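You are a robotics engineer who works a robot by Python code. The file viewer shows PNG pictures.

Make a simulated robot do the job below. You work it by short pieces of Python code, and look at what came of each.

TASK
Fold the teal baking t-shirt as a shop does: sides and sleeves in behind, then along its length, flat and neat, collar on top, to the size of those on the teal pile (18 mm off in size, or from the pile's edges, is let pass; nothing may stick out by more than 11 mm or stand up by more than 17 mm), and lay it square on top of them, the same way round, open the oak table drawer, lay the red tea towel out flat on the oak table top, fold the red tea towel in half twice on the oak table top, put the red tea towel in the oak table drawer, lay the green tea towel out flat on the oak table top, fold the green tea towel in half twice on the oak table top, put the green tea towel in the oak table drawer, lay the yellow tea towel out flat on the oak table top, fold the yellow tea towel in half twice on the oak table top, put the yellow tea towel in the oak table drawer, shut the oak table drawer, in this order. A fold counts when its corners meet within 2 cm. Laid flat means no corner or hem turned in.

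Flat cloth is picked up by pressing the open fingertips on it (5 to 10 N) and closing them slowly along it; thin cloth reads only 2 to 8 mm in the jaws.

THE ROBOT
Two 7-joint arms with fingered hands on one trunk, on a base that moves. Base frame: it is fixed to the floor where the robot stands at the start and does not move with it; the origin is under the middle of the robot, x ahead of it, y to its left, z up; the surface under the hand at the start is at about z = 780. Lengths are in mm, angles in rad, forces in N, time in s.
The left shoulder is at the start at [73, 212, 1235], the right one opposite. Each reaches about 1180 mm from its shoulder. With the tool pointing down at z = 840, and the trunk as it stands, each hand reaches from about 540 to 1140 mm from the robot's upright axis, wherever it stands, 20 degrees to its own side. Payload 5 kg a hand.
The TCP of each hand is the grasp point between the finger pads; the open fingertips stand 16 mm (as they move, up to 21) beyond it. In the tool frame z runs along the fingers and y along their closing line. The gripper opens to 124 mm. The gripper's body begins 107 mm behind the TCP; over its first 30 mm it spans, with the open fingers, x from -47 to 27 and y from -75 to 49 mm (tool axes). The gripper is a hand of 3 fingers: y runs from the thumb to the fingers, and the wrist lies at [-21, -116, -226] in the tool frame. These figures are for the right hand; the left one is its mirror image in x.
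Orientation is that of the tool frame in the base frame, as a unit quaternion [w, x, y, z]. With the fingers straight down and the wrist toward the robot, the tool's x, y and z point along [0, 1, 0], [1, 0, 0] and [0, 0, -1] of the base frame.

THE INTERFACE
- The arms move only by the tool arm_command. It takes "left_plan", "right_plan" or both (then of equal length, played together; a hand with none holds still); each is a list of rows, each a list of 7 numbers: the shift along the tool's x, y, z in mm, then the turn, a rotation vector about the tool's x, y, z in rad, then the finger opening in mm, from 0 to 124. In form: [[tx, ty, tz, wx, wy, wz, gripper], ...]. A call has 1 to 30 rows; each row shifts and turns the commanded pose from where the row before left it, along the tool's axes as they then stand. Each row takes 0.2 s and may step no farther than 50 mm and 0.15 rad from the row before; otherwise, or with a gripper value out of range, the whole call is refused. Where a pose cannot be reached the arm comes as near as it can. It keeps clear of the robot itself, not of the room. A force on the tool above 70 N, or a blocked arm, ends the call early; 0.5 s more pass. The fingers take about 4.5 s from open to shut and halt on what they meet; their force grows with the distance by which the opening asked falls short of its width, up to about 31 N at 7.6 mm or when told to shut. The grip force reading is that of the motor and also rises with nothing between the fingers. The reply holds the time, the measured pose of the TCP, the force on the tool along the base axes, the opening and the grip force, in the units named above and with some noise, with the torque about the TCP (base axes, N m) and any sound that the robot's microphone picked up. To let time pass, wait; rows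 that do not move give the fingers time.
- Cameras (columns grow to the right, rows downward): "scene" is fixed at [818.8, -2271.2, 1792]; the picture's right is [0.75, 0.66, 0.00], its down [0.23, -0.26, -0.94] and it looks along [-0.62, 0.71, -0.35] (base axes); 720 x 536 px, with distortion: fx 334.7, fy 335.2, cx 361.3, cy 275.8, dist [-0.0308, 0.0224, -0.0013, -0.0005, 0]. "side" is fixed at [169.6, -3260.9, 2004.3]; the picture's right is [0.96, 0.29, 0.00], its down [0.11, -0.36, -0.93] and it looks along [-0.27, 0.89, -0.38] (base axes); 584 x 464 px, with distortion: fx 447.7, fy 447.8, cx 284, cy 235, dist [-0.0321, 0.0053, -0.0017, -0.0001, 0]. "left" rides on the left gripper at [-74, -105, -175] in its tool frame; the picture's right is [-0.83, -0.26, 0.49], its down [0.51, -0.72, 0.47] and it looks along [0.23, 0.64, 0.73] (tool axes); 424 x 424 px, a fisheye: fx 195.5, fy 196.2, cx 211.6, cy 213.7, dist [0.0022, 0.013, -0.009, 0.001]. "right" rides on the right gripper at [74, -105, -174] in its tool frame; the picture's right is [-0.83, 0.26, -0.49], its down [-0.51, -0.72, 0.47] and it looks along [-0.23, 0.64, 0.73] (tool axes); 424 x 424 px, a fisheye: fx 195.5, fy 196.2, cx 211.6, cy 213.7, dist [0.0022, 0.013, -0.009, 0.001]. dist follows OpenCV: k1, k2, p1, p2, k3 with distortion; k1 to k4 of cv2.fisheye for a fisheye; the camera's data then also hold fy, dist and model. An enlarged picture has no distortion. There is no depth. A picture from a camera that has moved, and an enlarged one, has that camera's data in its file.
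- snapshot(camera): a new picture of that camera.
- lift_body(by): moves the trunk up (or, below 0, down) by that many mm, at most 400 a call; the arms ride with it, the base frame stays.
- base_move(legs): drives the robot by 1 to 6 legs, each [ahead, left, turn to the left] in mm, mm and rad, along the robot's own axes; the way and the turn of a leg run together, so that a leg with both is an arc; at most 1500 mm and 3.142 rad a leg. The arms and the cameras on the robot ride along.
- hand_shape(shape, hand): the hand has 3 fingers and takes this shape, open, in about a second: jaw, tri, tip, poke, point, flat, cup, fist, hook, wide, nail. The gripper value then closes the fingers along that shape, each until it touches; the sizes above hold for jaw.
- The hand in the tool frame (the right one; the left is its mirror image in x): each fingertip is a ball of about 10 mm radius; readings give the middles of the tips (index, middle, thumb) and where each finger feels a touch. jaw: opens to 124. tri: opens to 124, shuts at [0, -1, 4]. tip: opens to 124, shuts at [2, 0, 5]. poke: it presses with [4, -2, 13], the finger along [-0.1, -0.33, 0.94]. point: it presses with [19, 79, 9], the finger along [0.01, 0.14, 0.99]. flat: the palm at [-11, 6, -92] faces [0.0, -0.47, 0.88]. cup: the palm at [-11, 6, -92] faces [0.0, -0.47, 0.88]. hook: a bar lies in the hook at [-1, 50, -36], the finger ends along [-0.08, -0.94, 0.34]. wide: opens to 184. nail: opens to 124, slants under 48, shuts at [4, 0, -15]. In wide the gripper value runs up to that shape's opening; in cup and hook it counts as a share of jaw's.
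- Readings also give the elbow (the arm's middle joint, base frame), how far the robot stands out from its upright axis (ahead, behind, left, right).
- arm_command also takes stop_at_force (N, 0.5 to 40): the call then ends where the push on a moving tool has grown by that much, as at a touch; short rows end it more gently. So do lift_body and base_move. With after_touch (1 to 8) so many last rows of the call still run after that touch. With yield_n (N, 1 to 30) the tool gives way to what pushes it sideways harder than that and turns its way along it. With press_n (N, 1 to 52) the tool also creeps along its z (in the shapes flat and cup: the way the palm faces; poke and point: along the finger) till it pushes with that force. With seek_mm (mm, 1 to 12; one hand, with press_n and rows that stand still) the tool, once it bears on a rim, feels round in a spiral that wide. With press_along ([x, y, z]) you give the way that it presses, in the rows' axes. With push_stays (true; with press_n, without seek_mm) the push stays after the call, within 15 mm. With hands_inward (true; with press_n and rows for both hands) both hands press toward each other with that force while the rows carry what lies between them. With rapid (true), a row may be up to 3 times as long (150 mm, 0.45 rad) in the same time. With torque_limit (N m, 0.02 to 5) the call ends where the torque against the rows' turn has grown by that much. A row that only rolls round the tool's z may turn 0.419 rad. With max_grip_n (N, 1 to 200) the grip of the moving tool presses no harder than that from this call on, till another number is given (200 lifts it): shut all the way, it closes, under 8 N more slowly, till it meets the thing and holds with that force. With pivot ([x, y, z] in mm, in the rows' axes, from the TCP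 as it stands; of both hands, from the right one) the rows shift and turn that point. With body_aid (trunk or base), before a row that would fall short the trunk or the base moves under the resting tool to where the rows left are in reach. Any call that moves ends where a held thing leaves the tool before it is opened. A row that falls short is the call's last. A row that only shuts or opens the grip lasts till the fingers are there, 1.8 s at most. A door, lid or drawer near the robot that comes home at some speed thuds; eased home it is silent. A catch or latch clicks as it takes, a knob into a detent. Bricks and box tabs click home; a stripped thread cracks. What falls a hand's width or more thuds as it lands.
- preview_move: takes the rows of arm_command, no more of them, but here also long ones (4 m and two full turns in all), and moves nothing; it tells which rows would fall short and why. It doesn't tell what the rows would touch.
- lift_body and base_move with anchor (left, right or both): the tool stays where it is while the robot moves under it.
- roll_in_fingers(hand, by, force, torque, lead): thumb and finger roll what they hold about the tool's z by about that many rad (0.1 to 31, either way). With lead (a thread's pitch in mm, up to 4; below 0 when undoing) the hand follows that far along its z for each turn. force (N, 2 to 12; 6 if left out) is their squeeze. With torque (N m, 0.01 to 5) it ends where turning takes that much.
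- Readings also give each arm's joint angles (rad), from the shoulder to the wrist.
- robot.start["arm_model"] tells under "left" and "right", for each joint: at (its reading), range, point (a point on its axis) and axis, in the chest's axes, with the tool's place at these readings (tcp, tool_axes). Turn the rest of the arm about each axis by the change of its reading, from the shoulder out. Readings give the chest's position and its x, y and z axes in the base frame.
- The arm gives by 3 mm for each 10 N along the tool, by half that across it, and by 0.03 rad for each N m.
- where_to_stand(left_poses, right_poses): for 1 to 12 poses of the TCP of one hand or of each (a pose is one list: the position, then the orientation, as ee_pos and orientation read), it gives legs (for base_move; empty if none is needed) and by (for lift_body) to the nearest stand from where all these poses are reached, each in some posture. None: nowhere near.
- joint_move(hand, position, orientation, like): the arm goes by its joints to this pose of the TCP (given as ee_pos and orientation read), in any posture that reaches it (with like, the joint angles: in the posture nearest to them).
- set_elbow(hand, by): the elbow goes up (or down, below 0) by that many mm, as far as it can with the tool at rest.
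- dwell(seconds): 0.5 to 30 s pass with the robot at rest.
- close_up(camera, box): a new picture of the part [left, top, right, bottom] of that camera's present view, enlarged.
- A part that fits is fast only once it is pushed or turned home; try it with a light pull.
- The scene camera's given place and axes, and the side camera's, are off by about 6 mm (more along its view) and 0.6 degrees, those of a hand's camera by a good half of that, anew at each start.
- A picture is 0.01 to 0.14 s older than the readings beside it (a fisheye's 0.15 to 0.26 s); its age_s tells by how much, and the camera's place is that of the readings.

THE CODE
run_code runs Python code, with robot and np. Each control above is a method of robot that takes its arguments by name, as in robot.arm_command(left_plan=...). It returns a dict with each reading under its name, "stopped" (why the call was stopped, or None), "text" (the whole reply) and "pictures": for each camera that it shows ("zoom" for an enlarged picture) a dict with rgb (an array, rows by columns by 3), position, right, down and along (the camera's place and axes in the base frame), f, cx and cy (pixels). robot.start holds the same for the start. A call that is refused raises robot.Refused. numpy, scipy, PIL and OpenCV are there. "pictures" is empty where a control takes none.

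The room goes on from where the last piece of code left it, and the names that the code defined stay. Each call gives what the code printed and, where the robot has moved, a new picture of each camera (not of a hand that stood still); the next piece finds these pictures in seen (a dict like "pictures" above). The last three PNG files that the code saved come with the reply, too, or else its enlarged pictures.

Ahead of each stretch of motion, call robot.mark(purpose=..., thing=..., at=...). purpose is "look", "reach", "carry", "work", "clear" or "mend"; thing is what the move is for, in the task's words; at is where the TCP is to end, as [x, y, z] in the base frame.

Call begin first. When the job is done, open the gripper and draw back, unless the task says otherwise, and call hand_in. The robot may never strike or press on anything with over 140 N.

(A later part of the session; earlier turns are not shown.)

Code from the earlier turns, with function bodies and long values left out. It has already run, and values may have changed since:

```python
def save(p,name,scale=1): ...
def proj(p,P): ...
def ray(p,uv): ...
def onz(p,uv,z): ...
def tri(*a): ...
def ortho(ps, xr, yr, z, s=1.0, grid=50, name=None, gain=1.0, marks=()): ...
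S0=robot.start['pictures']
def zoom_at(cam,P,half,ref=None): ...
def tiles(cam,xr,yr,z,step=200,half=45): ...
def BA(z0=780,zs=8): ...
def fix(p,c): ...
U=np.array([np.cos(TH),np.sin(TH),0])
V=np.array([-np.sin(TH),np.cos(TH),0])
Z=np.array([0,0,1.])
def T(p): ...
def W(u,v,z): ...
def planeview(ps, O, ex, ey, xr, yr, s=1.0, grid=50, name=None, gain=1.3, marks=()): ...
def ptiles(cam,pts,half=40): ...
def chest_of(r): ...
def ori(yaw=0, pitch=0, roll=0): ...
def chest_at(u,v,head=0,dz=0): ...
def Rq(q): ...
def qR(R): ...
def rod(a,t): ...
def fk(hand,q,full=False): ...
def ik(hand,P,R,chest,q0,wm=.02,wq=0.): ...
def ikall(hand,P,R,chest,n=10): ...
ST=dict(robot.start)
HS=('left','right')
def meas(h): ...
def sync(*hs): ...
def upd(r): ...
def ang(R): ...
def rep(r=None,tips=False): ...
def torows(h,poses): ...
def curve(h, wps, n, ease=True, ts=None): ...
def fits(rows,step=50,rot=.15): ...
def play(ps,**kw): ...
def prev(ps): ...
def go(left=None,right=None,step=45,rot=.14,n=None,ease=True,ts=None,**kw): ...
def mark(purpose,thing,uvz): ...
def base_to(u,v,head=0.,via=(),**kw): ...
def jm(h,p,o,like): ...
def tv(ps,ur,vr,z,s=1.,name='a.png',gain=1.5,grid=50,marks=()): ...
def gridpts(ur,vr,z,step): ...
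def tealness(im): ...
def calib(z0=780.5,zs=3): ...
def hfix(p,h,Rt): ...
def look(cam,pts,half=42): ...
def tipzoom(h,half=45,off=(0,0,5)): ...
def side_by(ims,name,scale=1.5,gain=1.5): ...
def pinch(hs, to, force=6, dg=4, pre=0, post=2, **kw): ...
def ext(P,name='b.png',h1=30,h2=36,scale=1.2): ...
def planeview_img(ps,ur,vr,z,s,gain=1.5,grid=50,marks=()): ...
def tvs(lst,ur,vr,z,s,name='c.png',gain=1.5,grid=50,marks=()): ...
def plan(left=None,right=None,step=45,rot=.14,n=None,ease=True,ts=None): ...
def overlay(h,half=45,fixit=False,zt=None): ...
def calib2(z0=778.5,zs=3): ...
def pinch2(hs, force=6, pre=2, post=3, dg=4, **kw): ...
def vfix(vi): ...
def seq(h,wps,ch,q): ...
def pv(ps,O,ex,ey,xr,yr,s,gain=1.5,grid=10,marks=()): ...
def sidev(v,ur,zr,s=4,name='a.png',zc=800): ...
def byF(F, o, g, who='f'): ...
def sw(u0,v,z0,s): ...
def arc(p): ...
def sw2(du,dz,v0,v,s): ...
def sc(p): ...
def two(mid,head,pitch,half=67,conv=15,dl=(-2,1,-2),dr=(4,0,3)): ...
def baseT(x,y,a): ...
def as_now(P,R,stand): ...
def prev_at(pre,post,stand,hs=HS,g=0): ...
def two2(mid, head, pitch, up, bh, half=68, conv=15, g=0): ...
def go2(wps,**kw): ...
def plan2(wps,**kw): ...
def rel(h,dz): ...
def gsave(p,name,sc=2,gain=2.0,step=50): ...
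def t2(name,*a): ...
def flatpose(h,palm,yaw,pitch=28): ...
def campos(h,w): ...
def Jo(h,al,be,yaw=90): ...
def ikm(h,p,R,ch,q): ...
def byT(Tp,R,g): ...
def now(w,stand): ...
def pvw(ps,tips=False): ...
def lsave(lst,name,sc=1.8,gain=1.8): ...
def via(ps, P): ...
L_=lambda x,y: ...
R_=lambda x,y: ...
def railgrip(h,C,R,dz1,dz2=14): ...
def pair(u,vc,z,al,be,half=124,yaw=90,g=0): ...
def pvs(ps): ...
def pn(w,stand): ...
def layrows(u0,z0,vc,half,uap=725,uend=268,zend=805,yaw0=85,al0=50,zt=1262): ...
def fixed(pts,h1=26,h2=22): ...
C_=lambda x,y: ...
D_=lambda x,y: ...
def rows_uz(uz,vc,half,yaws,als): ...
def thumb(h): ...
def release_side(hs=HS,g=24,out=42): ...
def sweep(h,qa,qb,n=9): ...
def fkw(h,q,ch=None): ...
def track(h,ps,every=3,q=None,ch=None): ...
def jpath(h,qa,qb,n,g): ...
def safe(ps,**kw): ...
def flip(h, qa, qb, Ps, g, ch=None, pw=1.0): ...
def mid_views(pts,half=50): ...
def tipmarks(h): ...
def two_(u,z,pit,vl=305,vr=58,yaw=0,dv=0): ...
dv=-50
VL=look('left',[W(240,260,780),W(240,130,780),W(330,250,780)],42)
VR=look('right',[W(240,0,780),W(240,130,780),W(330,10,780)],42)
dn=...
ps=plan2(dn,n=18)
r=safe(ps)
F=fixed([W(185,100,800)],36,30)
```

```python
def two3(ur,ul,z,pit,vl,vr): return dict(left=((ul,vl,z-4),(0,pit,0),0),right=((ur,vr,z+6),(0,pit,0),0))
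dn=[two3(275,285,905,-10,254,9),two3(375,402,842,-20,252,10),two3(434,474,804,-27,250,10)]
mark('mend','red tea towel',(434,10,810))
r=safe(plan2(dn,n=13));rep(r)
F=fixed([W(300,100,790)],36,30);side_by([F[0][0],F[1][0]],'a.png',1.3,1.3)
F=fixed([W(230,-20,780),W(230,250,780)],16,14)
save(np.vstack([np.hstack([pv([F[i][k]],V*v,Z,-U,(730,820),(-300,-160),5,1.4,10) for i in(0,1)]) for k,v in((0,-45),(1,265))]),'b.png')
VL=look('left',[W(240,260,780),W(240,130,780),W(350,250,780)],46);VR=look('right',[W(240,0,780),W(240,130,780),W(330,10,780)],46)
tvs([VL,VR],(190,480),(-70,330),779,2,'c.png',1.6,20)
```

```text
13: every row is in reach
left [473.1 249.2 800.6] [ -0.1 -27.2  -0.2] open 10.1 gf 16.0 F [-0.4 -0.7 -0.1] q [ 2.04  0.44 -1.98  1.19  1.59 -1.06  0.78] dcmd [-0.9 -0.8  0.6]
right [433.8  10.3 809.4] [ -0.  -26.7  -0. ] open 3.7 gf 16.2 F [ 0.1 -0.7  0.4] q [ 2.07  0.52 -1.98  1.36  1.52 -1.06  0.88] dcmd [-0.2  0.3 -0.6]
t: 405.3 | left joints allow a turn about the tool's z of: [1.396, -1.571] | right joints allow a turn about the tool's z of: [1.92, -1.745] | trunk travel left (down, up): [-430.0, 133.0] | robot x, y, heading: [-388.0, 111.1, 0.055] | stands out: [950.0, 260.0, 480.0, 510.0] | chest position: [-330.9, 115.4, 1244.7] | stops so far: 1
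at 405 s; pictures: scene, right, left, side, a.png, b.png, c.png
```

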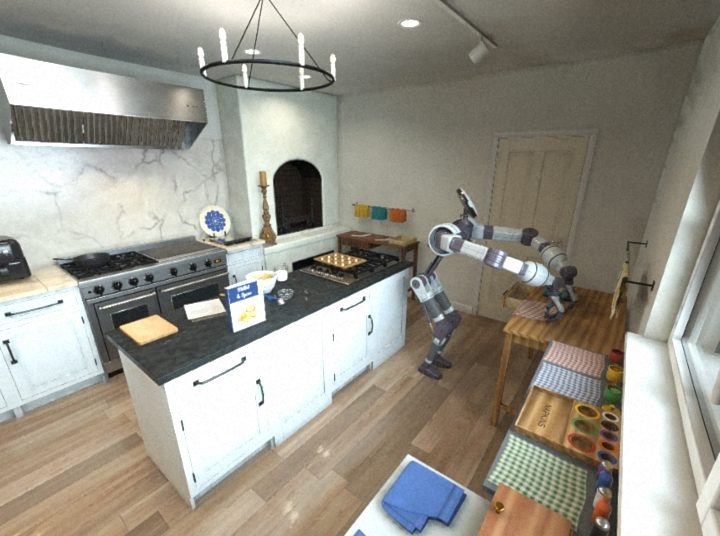

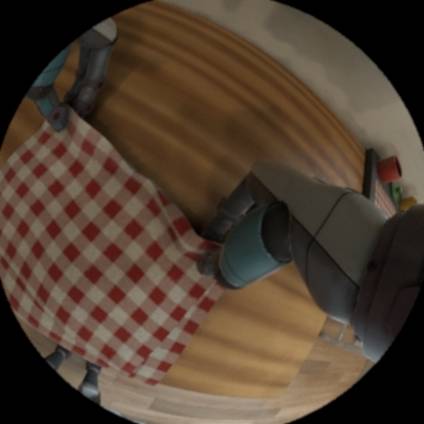

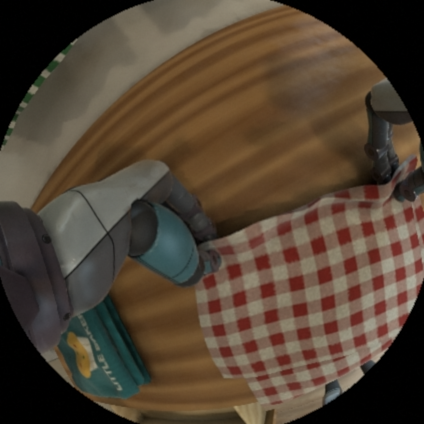

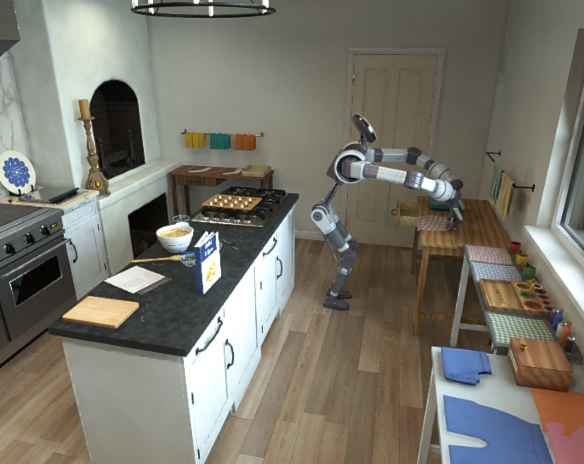

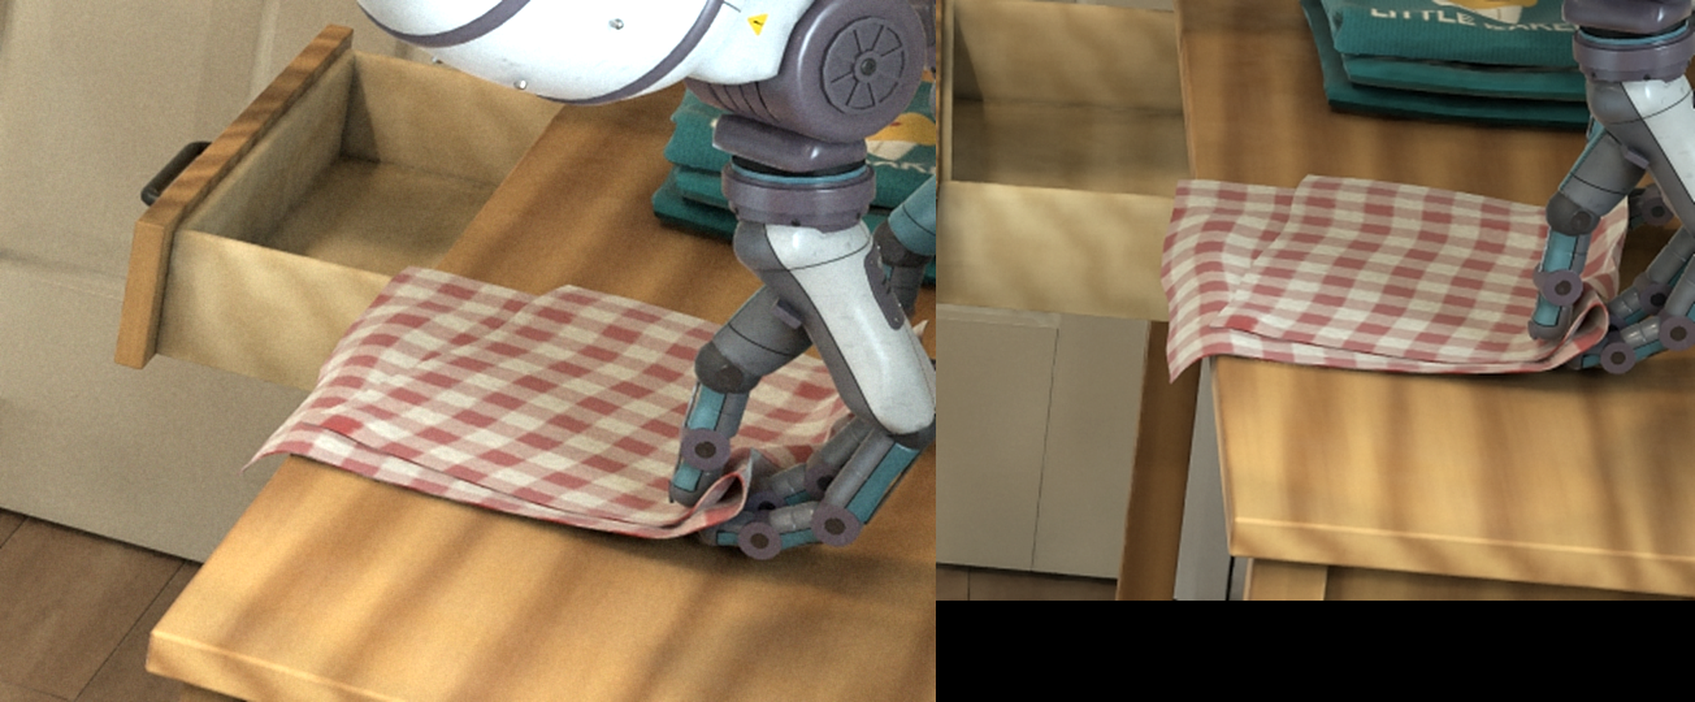

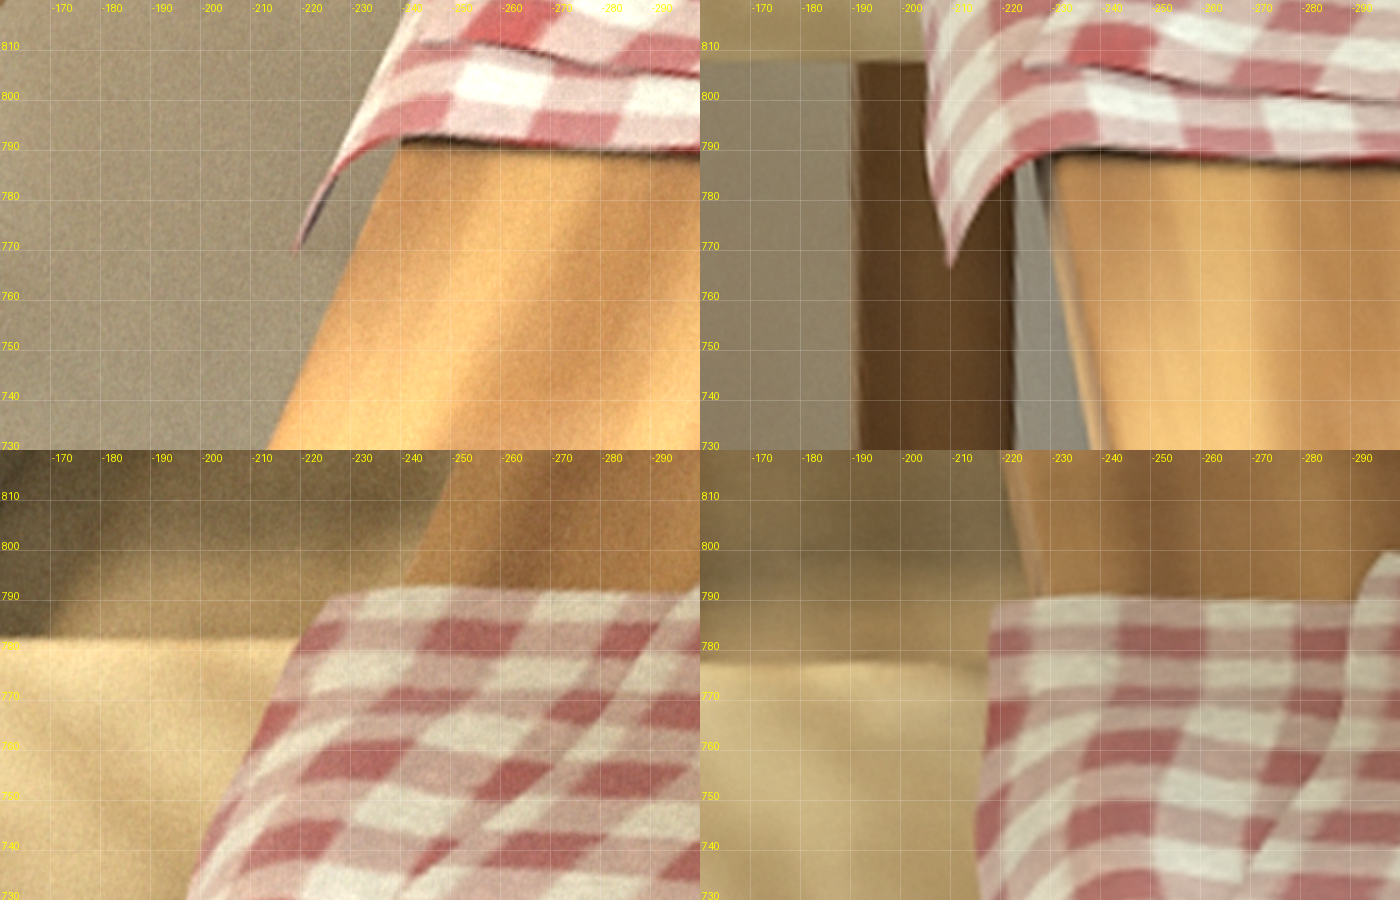

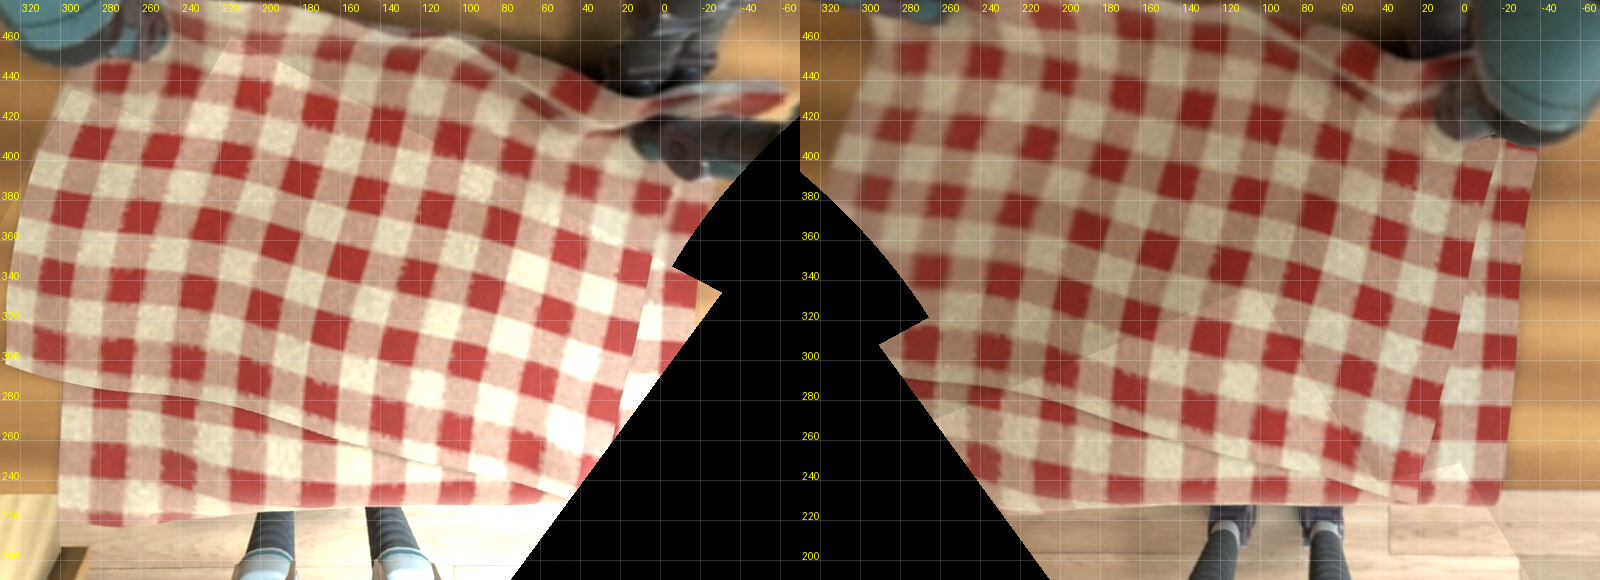

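```python
def byFi(Fp,R,g): return (tuple(T(W(*Fp)-R@np.array([0,g/2+10,4.8]))),R,g)
def fingers(h):
    p,R=meas(h);t=np.array(ST[h+'_fingertips']);return T(p+R@t[:2].mean(0))
sync()
R55=ori(0,55,0)
mark('clear','red tea towel',(420,10,880))
w={h:[byFi(fingers(h)+[3,0,0],meas(h)[1],32)] for h in HS}
r=go(**w,n=4,ease=False)
pl,pr=np.array(w['left'][0][0]),np.array(w['right'][0][0])
wl=[(tuple(pl+[6,0,55]),(0,-20,0),36),((340,266,890),(0,15,0),44),((215,273,840),(0,45,0),50),byFi((238,275,806),R55,50)]
wr=[(tuple(pr+[6,0,55]),(0,-20,0),36),((320,4,890),(0,15,0),54),((205,0,835),(0,45,0),66),byT((200,0,738),R55,66)]
ps=plan(left=wl,right=wr,ts=[0,2.5,7,12,16],n=17);track('left',ps['left'],4)
mark('reach','red tea towel',wr[-1][0])
r=safe(ps);rep(r,True)
for h in HS: print(h,T(ST[h+'_elbow']).round(0))
F=fixed([W(230,0,770),W(230,270,780)],16,14)
save(np.vstack([np.hstack([pv([F[i][k]],V*v,Z,-U,(720,830),(-300,-160),5,1.4,10) for i in(0,1)]) for k,v in((0,0),(1,273))]),'b.png')
side_by([tipzoom('left',55,(0,0,15)),tipzoom('right',55,(0,0,15))],'a.png',1.5,1.6)
```

```text
l [461. 254. 871.] [ -0. -13.  -0.] [ 2.1   0.59 -1.9   1.51  1.26 -1.04  1.06] 0 [ 110.  580. 1250.]
    l [334. 266. 890.] [ 0. 16.  0.] [ 1.95  0.88 -1.84  2.17  0.34 -1.23  1.63] 0 [  20.  690. 1190.]
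    l [223. 273. 852.] [-0. 40.  0.] [ 1.59  0.95 -1.91  2.37 -0.49 -1.52  1.83] 0 [ -40.  710. 1090.]
    l [214. 274. 798.] [-0. 52. -0.] [ 1.34  0.91 -1.87  2.21 -0.91 -1.54  1.91] 0 [ -70.  700. 1020.]
    l [214. 275. 780.] [-0. 55. -0.] [ 1.26  0.9  -1.83  2.15 -1.   -1.53  1.93] 0 [ -80.  700. 1000.]
18: every row is in reach
left [215.5 275.6 778.2] [-0.1 55.3 -0. ] open 48.6 gf 0.2 F [-0.  -0.6  0.2] q [ 1.45  0.84 -2.06  2.14 -0.94 -1.65  2.02] dcmd [ 1.5  0.6 -1.9]
    tips [[-9.1, 35.6, 4.7], [16.0, 35.1, 5.4], [0.6, -34.9, 3.8]] [[239.6, 266.4, 804.8], [240.0, 291.5, 804.0], [198.7, 276.2, 747.4]]
right [222.1  -0.8 775.3] [ 0.2 54.9 -0.2] open 64.2 gf 0.0 F [ 0.2 -0.1  0.2] q [ 1.46  0.83 -2.05  2.13 -0.92 -1.64  2.02] dcmd [ 0.9 -0.8  0.9]
    tips [[8.6, 41.4, 5.3], [-15.6, 43.0, 4.2], [-0.3, -42.4, 3.1]] [[250.2, 7.9, 806.1], [250.3, -16.3, 808.1], [200.3, -1.2, 738.8]]
t: 410.9 | left joints allow a turn about the tool's z of: [4.887, -3.316] | right joints allow a turn about the tool's z of: [3.316, -4.887] | trunk travel left (down, up): [-430.0, 133.0] | robot x, y, heading: [-388.0, 111.1, 0.055] | stands out: [640.0, 260.0, 640.0, 630.0] | chest position: [-330.8, 115.3, 1245.7] | stops so far: 1
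left [ -31.  682. 1031.]
right [ -28. -408. 1028.]
at 411 s; pictures: scene, right, left, side, b.png, a.png
```

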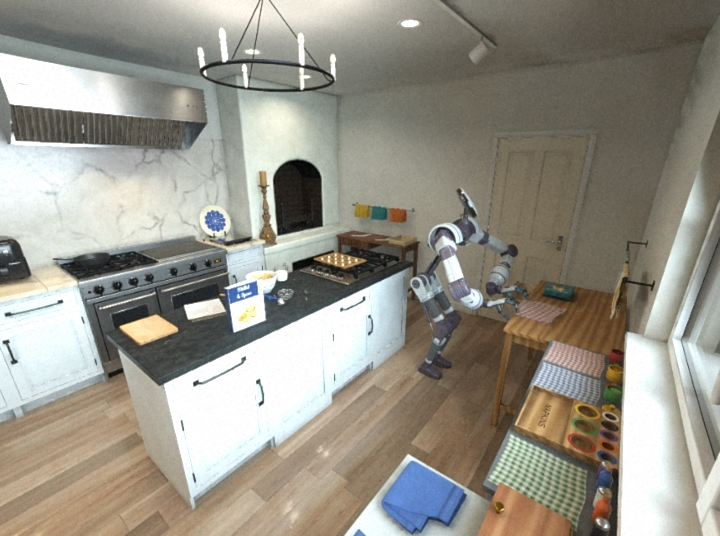

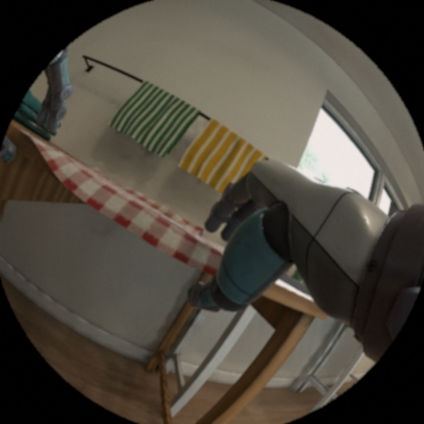

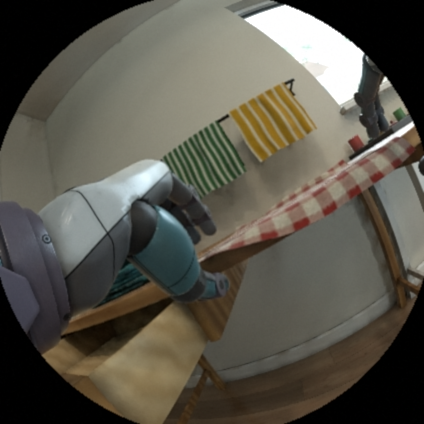

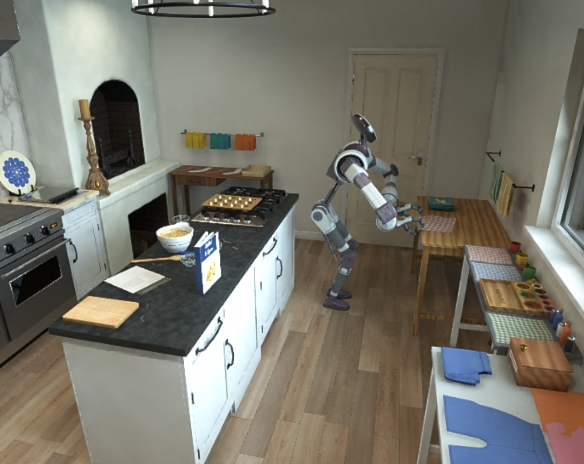

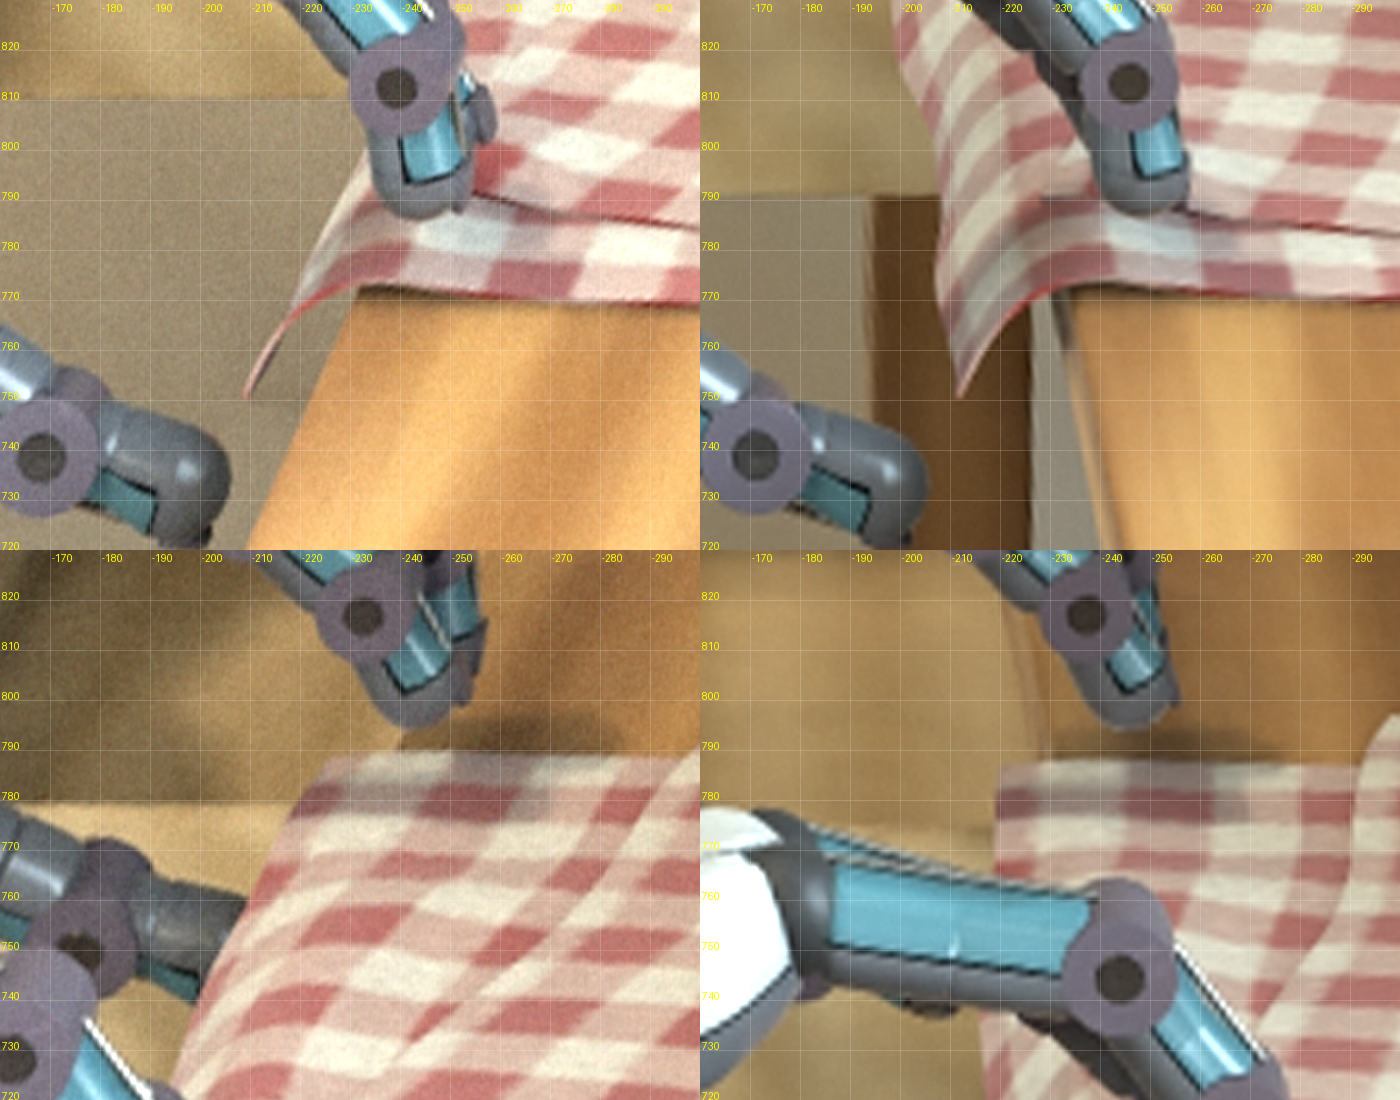

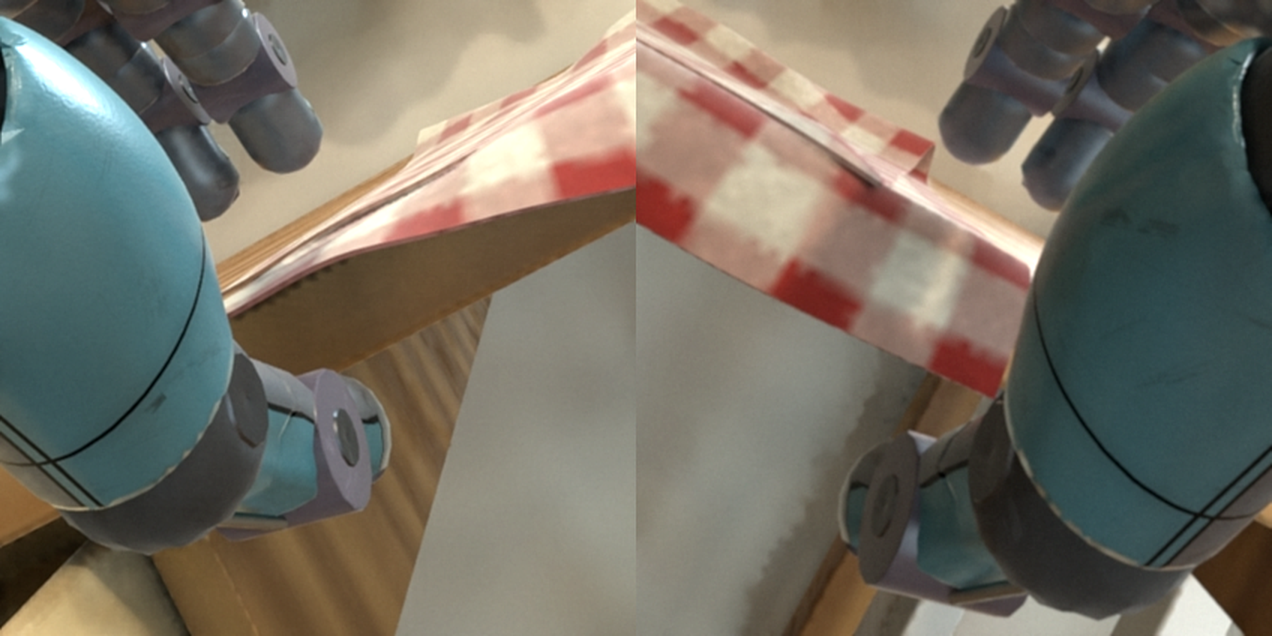

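```python
def tips_pose(Th,Fi,v,off,g=None):
    # thumb and finger centres in true (u,z); off: told minus true
    Th=np.array(Th,float)+off;Fi=np.array(Fi,float)+off;d=np.linalg.norm(Fi-Th);y=(Fi-Th)/d;pit=np.degrees(np.arctan2(y[1],y[0]))
    m=(Th+Fi)/2-4.2*np.array([y[1],-y[0]])
    return ((m[0],v,m[1]),(0,pit,0),max(0,d-20.5) if g is None else g)
oL=np.array([-4.5,-2.5]);oR=np.array([5,4.])
wl=[tips_pose((217,760),(251,796),272,oL),tips_pose((219,759),(251,788),272,oL),tips_pose((218,764),(239,788),272,oL),tips_pose((217,770),(230,789.5),272,oL),tips_pose((216.5,772),(228.5,790),272,oL,0),(None,None,0)]
wr=[tips_pose((224,733),(272,802),-1,oR),tips_pose((224,741),(265,800),-1,oR),tips_pose((221,753),(250,796),-1,oR),tips_pose((217,768),(234,793),-1,oR),tips_pose((216.5,772),(228.5,790),-1,oR,0),(None,None,0)]
ps=plan(left=wl,right=wr,ts=[0,4,7,11,15,17,19],n=19,ease=False)
mark('reach','red tea towel',wr[-2][0])
r=safe(ps,max_grip_n=16);rep(r,True)
F=fixed([W(230,0,770),W(230,270,780)],16,14)
save(np.vstack([np.hstack([pv([F[i][k]],V*v,Z,-U,(720,830),(-300,-160),5,1.4,10) for i in(0,1)]) for k,v in((0,0),(1,273))]),'b.png')
side_by([tipzoom('left',40,(0,0,0)),tipzoom('right',40,(0,0,0))],'a.png',1.5,1.6)
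```

```text
19: every row is in reach
left [215.1 272.9 780.3] [-0.4 56.6  0.4] open 5.8 gf 15.8 F [-0.7  0.   2.7] q [ 1.45  0.84 -2.06  2.13 -0.96 -1.66  2.01] dcmd [ 0.6  0.9 -0.5]
    tips [[-8.3, 10.2, 5.0], [15.4, 8.6, 4.4], [-0.9, -8.5, 0.8]] [[224.9, 264.6, 786.0], [223.5, 288.3, 785.1], [211.1, 272.0, 772.8]]
right [223.2  -1.5 790.9] [ 0.5 56.3 -0.7] open 0.0 gf 15.7 F [-1.5 -1.2  5. ] q [ 1.46  0.84 -2.04  2.15 -0.94 -1.64  2.  ] dcmd [-0.8 -0.5  3.6]
    tips [[9.3, 5.0, 5.9], [-16.3, 6.2, 6.9], [-0.4, -12.6, 5.0]] [[230.9, 7.8, 791.7], [232.4, -17.8, 792.3], [220.4, -1.9, 777.6]]
t: 415.2 | left_mean force: [-0.66, -0.13, 2.74] | right_mean force: [-0.57, -0.41, 3.47] | left joints allow a turn about the tool's z of: [4.887, -3.316] | right joints allow a turn about the tool's z of: [3.316, -4.887] | trunk travel left (down, up): [-430.0, 133.0] | robot x, y, heading: [-388.0, 111.1, 0.055] | stands out: [620.0, 260.0, 630.0, 640.0] | chest position: [-331.5, 115.5, 1244.4] | stops so far: 1
at 415 s; pictures: scene, right, left, side, b.png, a.png
```

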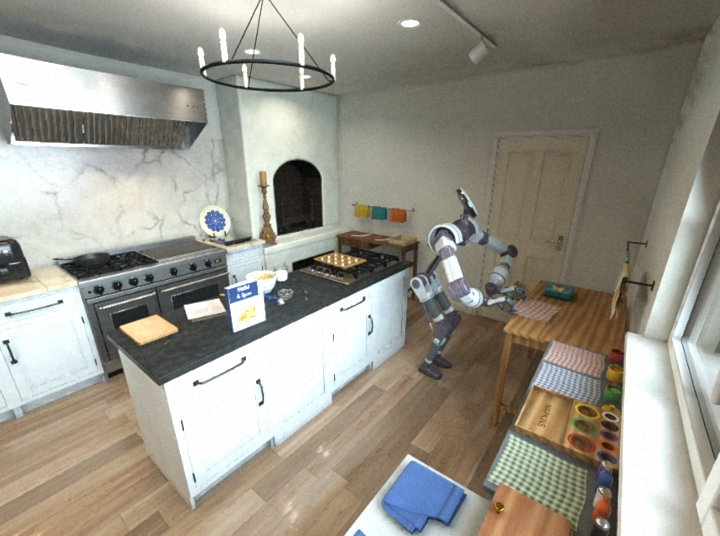

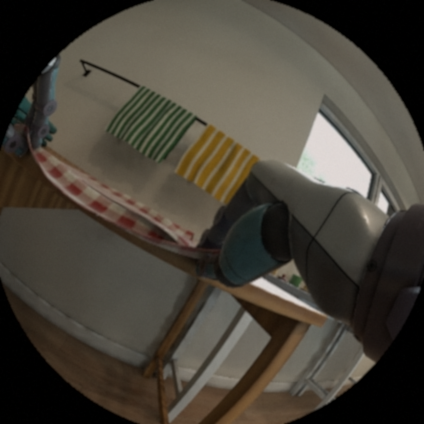

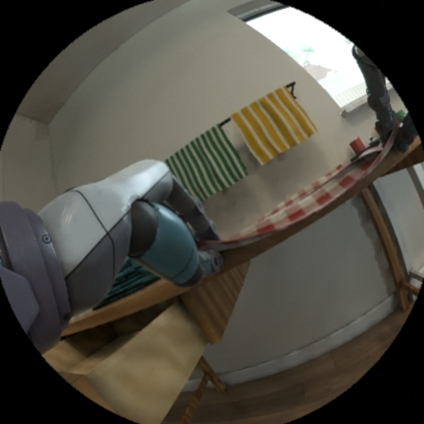

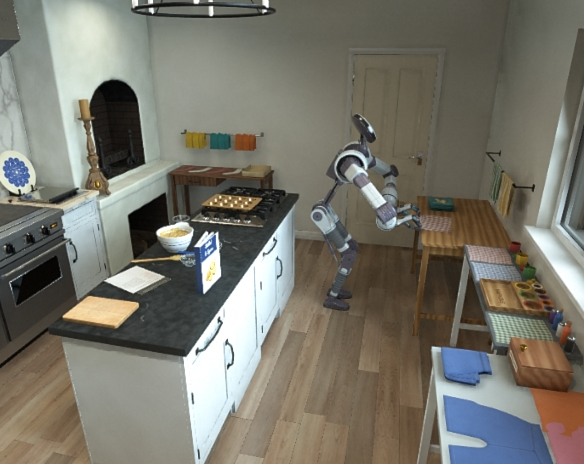

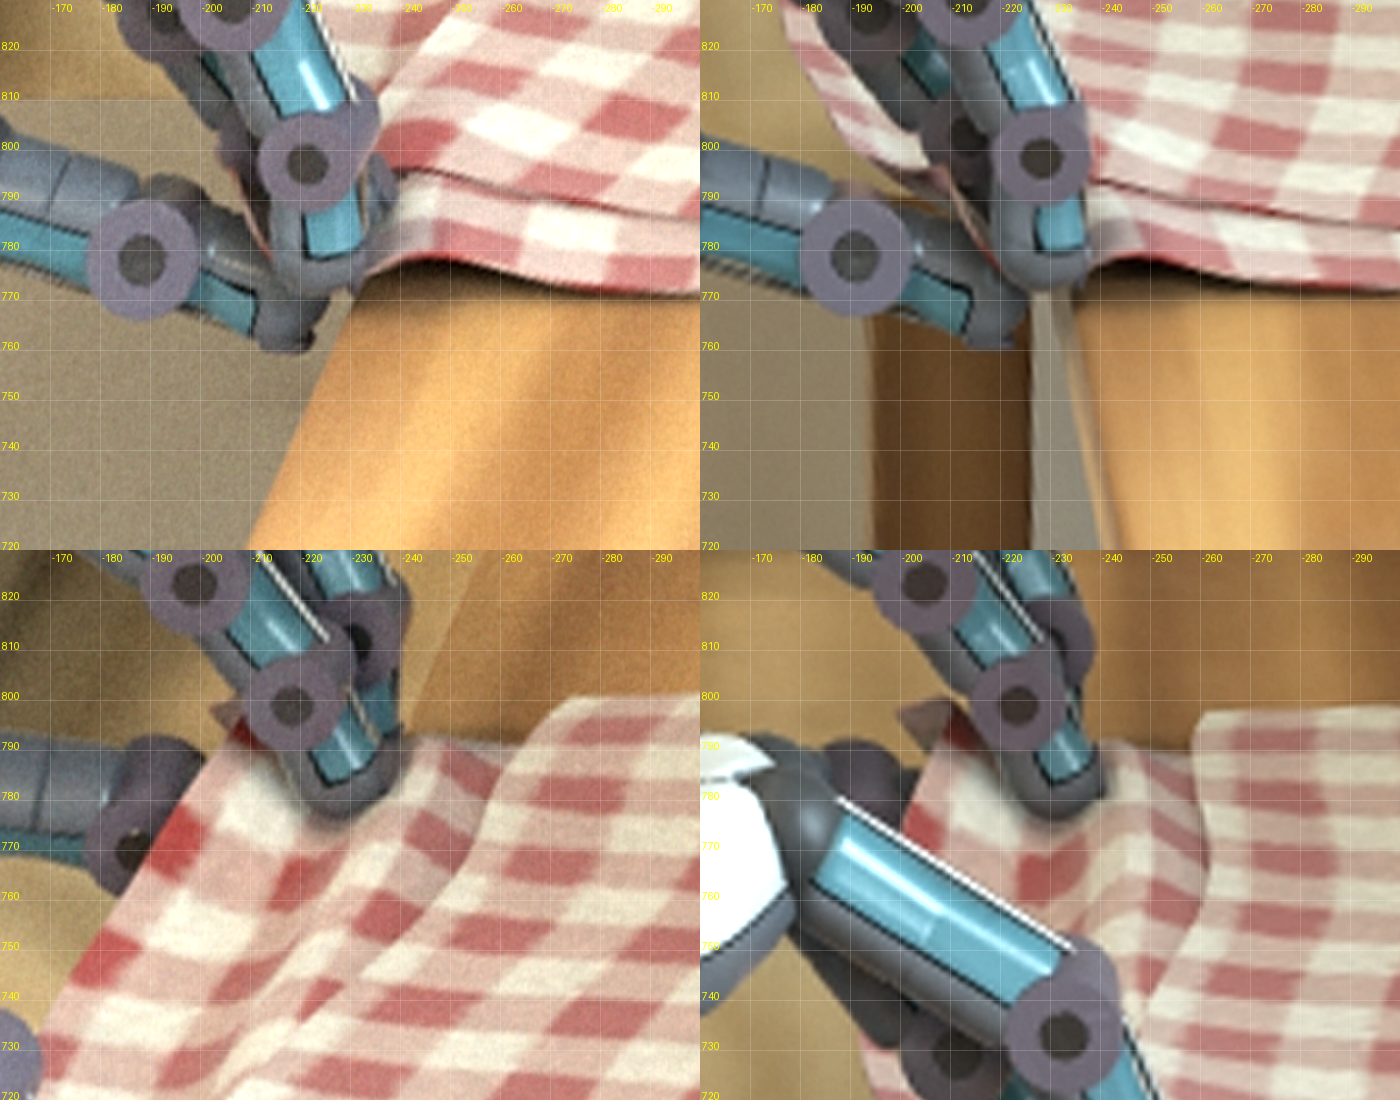

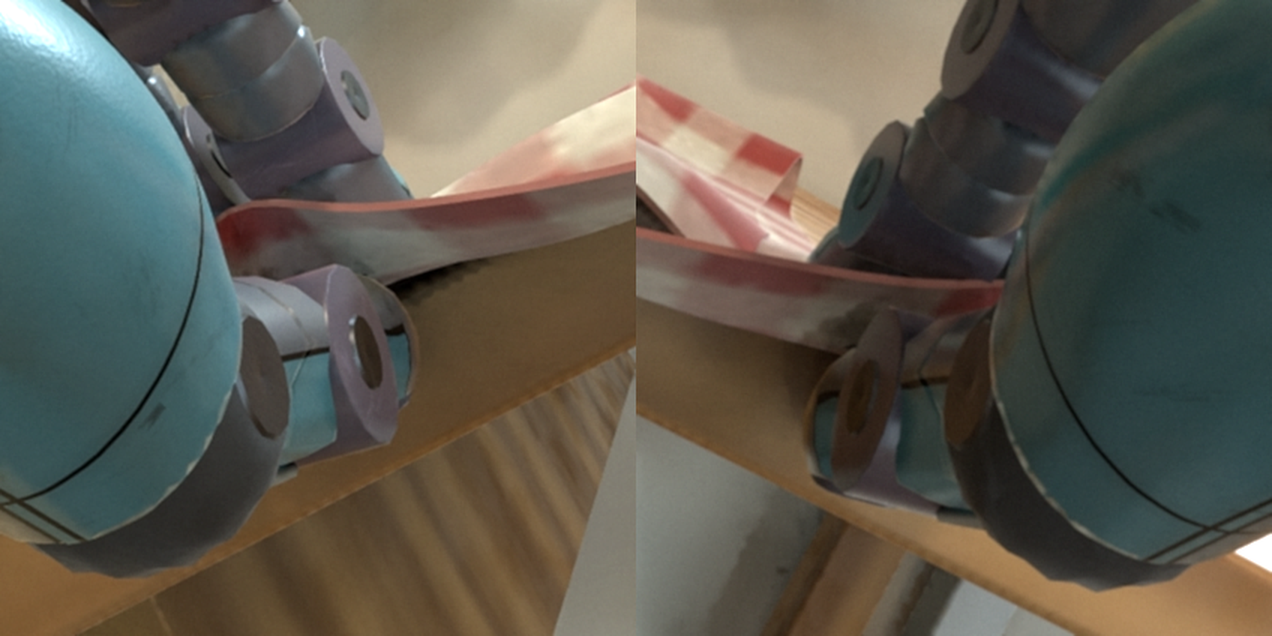

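```python
sync()
def hem2(u,z,pit,vc=136,half=136): return dict(left=((u-4.5,vc+half,z-3),(0,pit,0),0),right=((u+5,vc-half,z+4.5),(0,pit,0),0))
up=[hem2(228,815,54),hem2(330,940,45),hem2(470,1100,42),hem2(580,1250,42),hem2(620,1305,43)]
ps=plan2(up,n=21);track('left',ps['left'],5)
mark('mend','red tea towel',(620,0,1310))
r=safe(ps);rep(r)
F=fixed([W(600,100,880)],44,36);side_by([F[0][0],F[1][0]],'a.png',1.3,1.3)
```

```text
l [296. 272. 905.] [-0. 47.  0.] [ 1.57  0.94 -1.74  2.29 -0.53 -1.42  1.77] 0 [ -30.  710. 1090.]
    l [ 409.  272. 1031.] [ 0. 43. -0.] [ 1.77  0.91 -1.53  2.17 -0.08 -1.26  1.57] 0 [   0.  700. 1150.]
    l [ 515.  272. 1162.] [ 0. 42.  0.] [ 1.95  0.81 -1.41  1.92  0.23 -1.14  1.36] 0 [  50.  670. 1210.]
    l [ 609.  272. 1292.] [ 0. 43.  0.] [ 2.09  0.67 -1.33  1.6   0.43 -1.03  1.14] 0 [  90.  620. 1260.]
    l [ 616.  272. 1302.] [ 0. 43. -0.] [ 2.1   0.66 -1.32  1.57  0.44 -1.02  1.12] 0 [  90.  610. 1260.]
21: every row is in reach
left [ 615.9  272.9 1301.4] [-0.  42.7  0.2] open 1.9 gf 16.2 F [-0.1 -0.4 -0.6] q [ 2.3   0.67 -1.63  1.57  0.5  -0.94  1.31] dcmd [ 0.4  0.9 -0.6]
right [ 627.5   -1.5 1305.8] [-0.  42.6  0.2] open 0.0 gf 16.7 F [ 0.3 -0.1  0.1] q [ 2.31  0.65 -1.63  1.52  0.52 -0.92  1.29] dcmd [ 2.5 -1.5 -3.7]
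t: 420.1 | left joints allow a turn about the tool's z of: [0.698, -2.443] | right joints allow a turn about the tool's z of: [2.618, -0.698] | trunk travel left (down, up): [-430.0, 133.0] | robot x, y, heading: [-388.1, 111.2, 0.055] | stands out: [1030.0, 260.0, 560.0, 560.0] | chest position: [-331.2, 115.4, 1246.4] | stops so far: 1
at 420 s; pictures: scene, right, left, side, a.png
```

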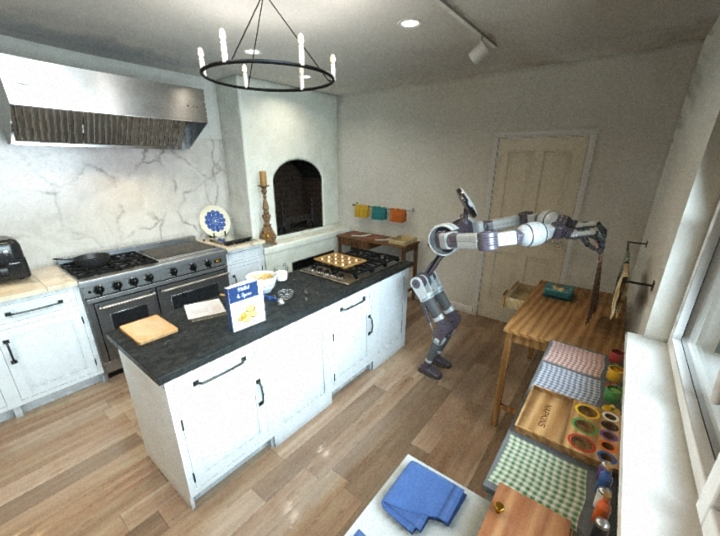

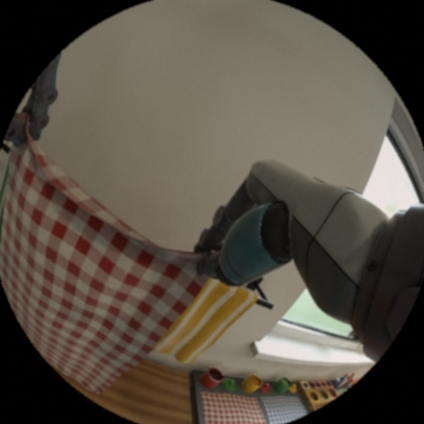

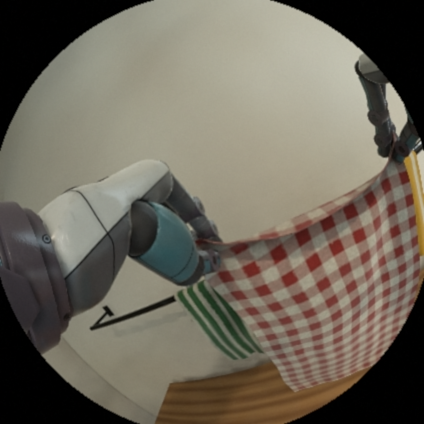

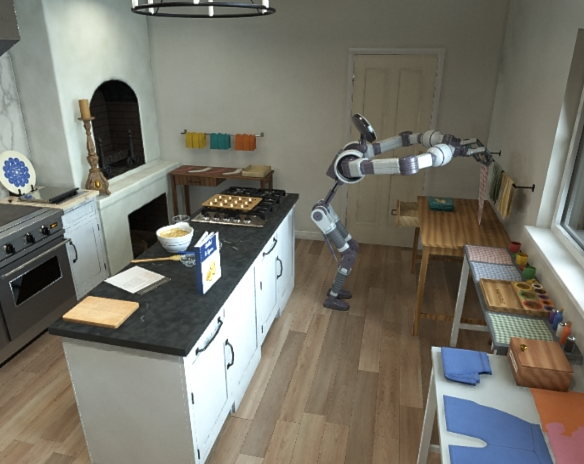

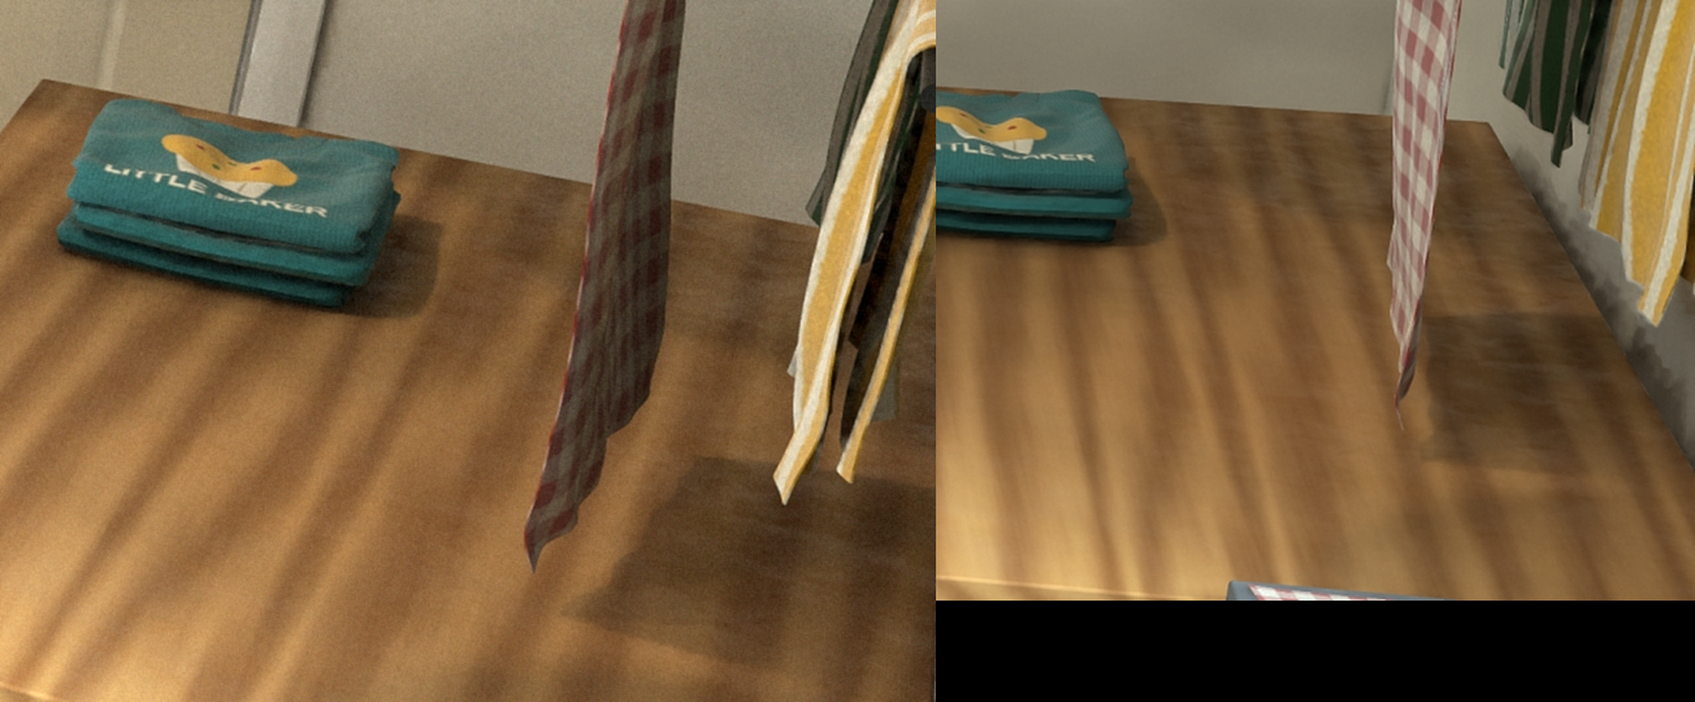

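```python
C_=lambda x,y:(F[0][0],(x/1.3,y/1.3));D_=lambda x,y:(F[1][0],((x-936)/1.3,y/1.3))
t2('near',C_(533,573),D_(1403,430));t2('far',C_(650,392),D_(1388,266))
import time
ims=[]
for k in range(6):
    p=fix(zoom_at('scene',W(630,0,850)+np.array([25,-60,0]),22,S0['scene']),'scene');ims.append(pv([p],V*-15,Z,-U,(770,940),(-700,-570),2,1.6,10));time.sleep(.12)
save(np.hstack(ims),'a.png')
VL=look('left',[W(630,v,810) for v in(250,130,20)],30);VR=look('right',[W(630,v,810) for v in(250,130,20)],30)
save(np.vstack([pv(VL,U*632,Z,V,(760,900),(-50,320),3,1.5,10),pv(VR,U*636,Z,V,(760,900),(-50,320),3,1.5,10)]),'b.png')
```

```text
near [657.7  43.8 793.4] [0.5, 0.5]
far [691.6 359.5 808.1] [1.4, 1.4]
at 425 s; pictures: a.png, b.png
```

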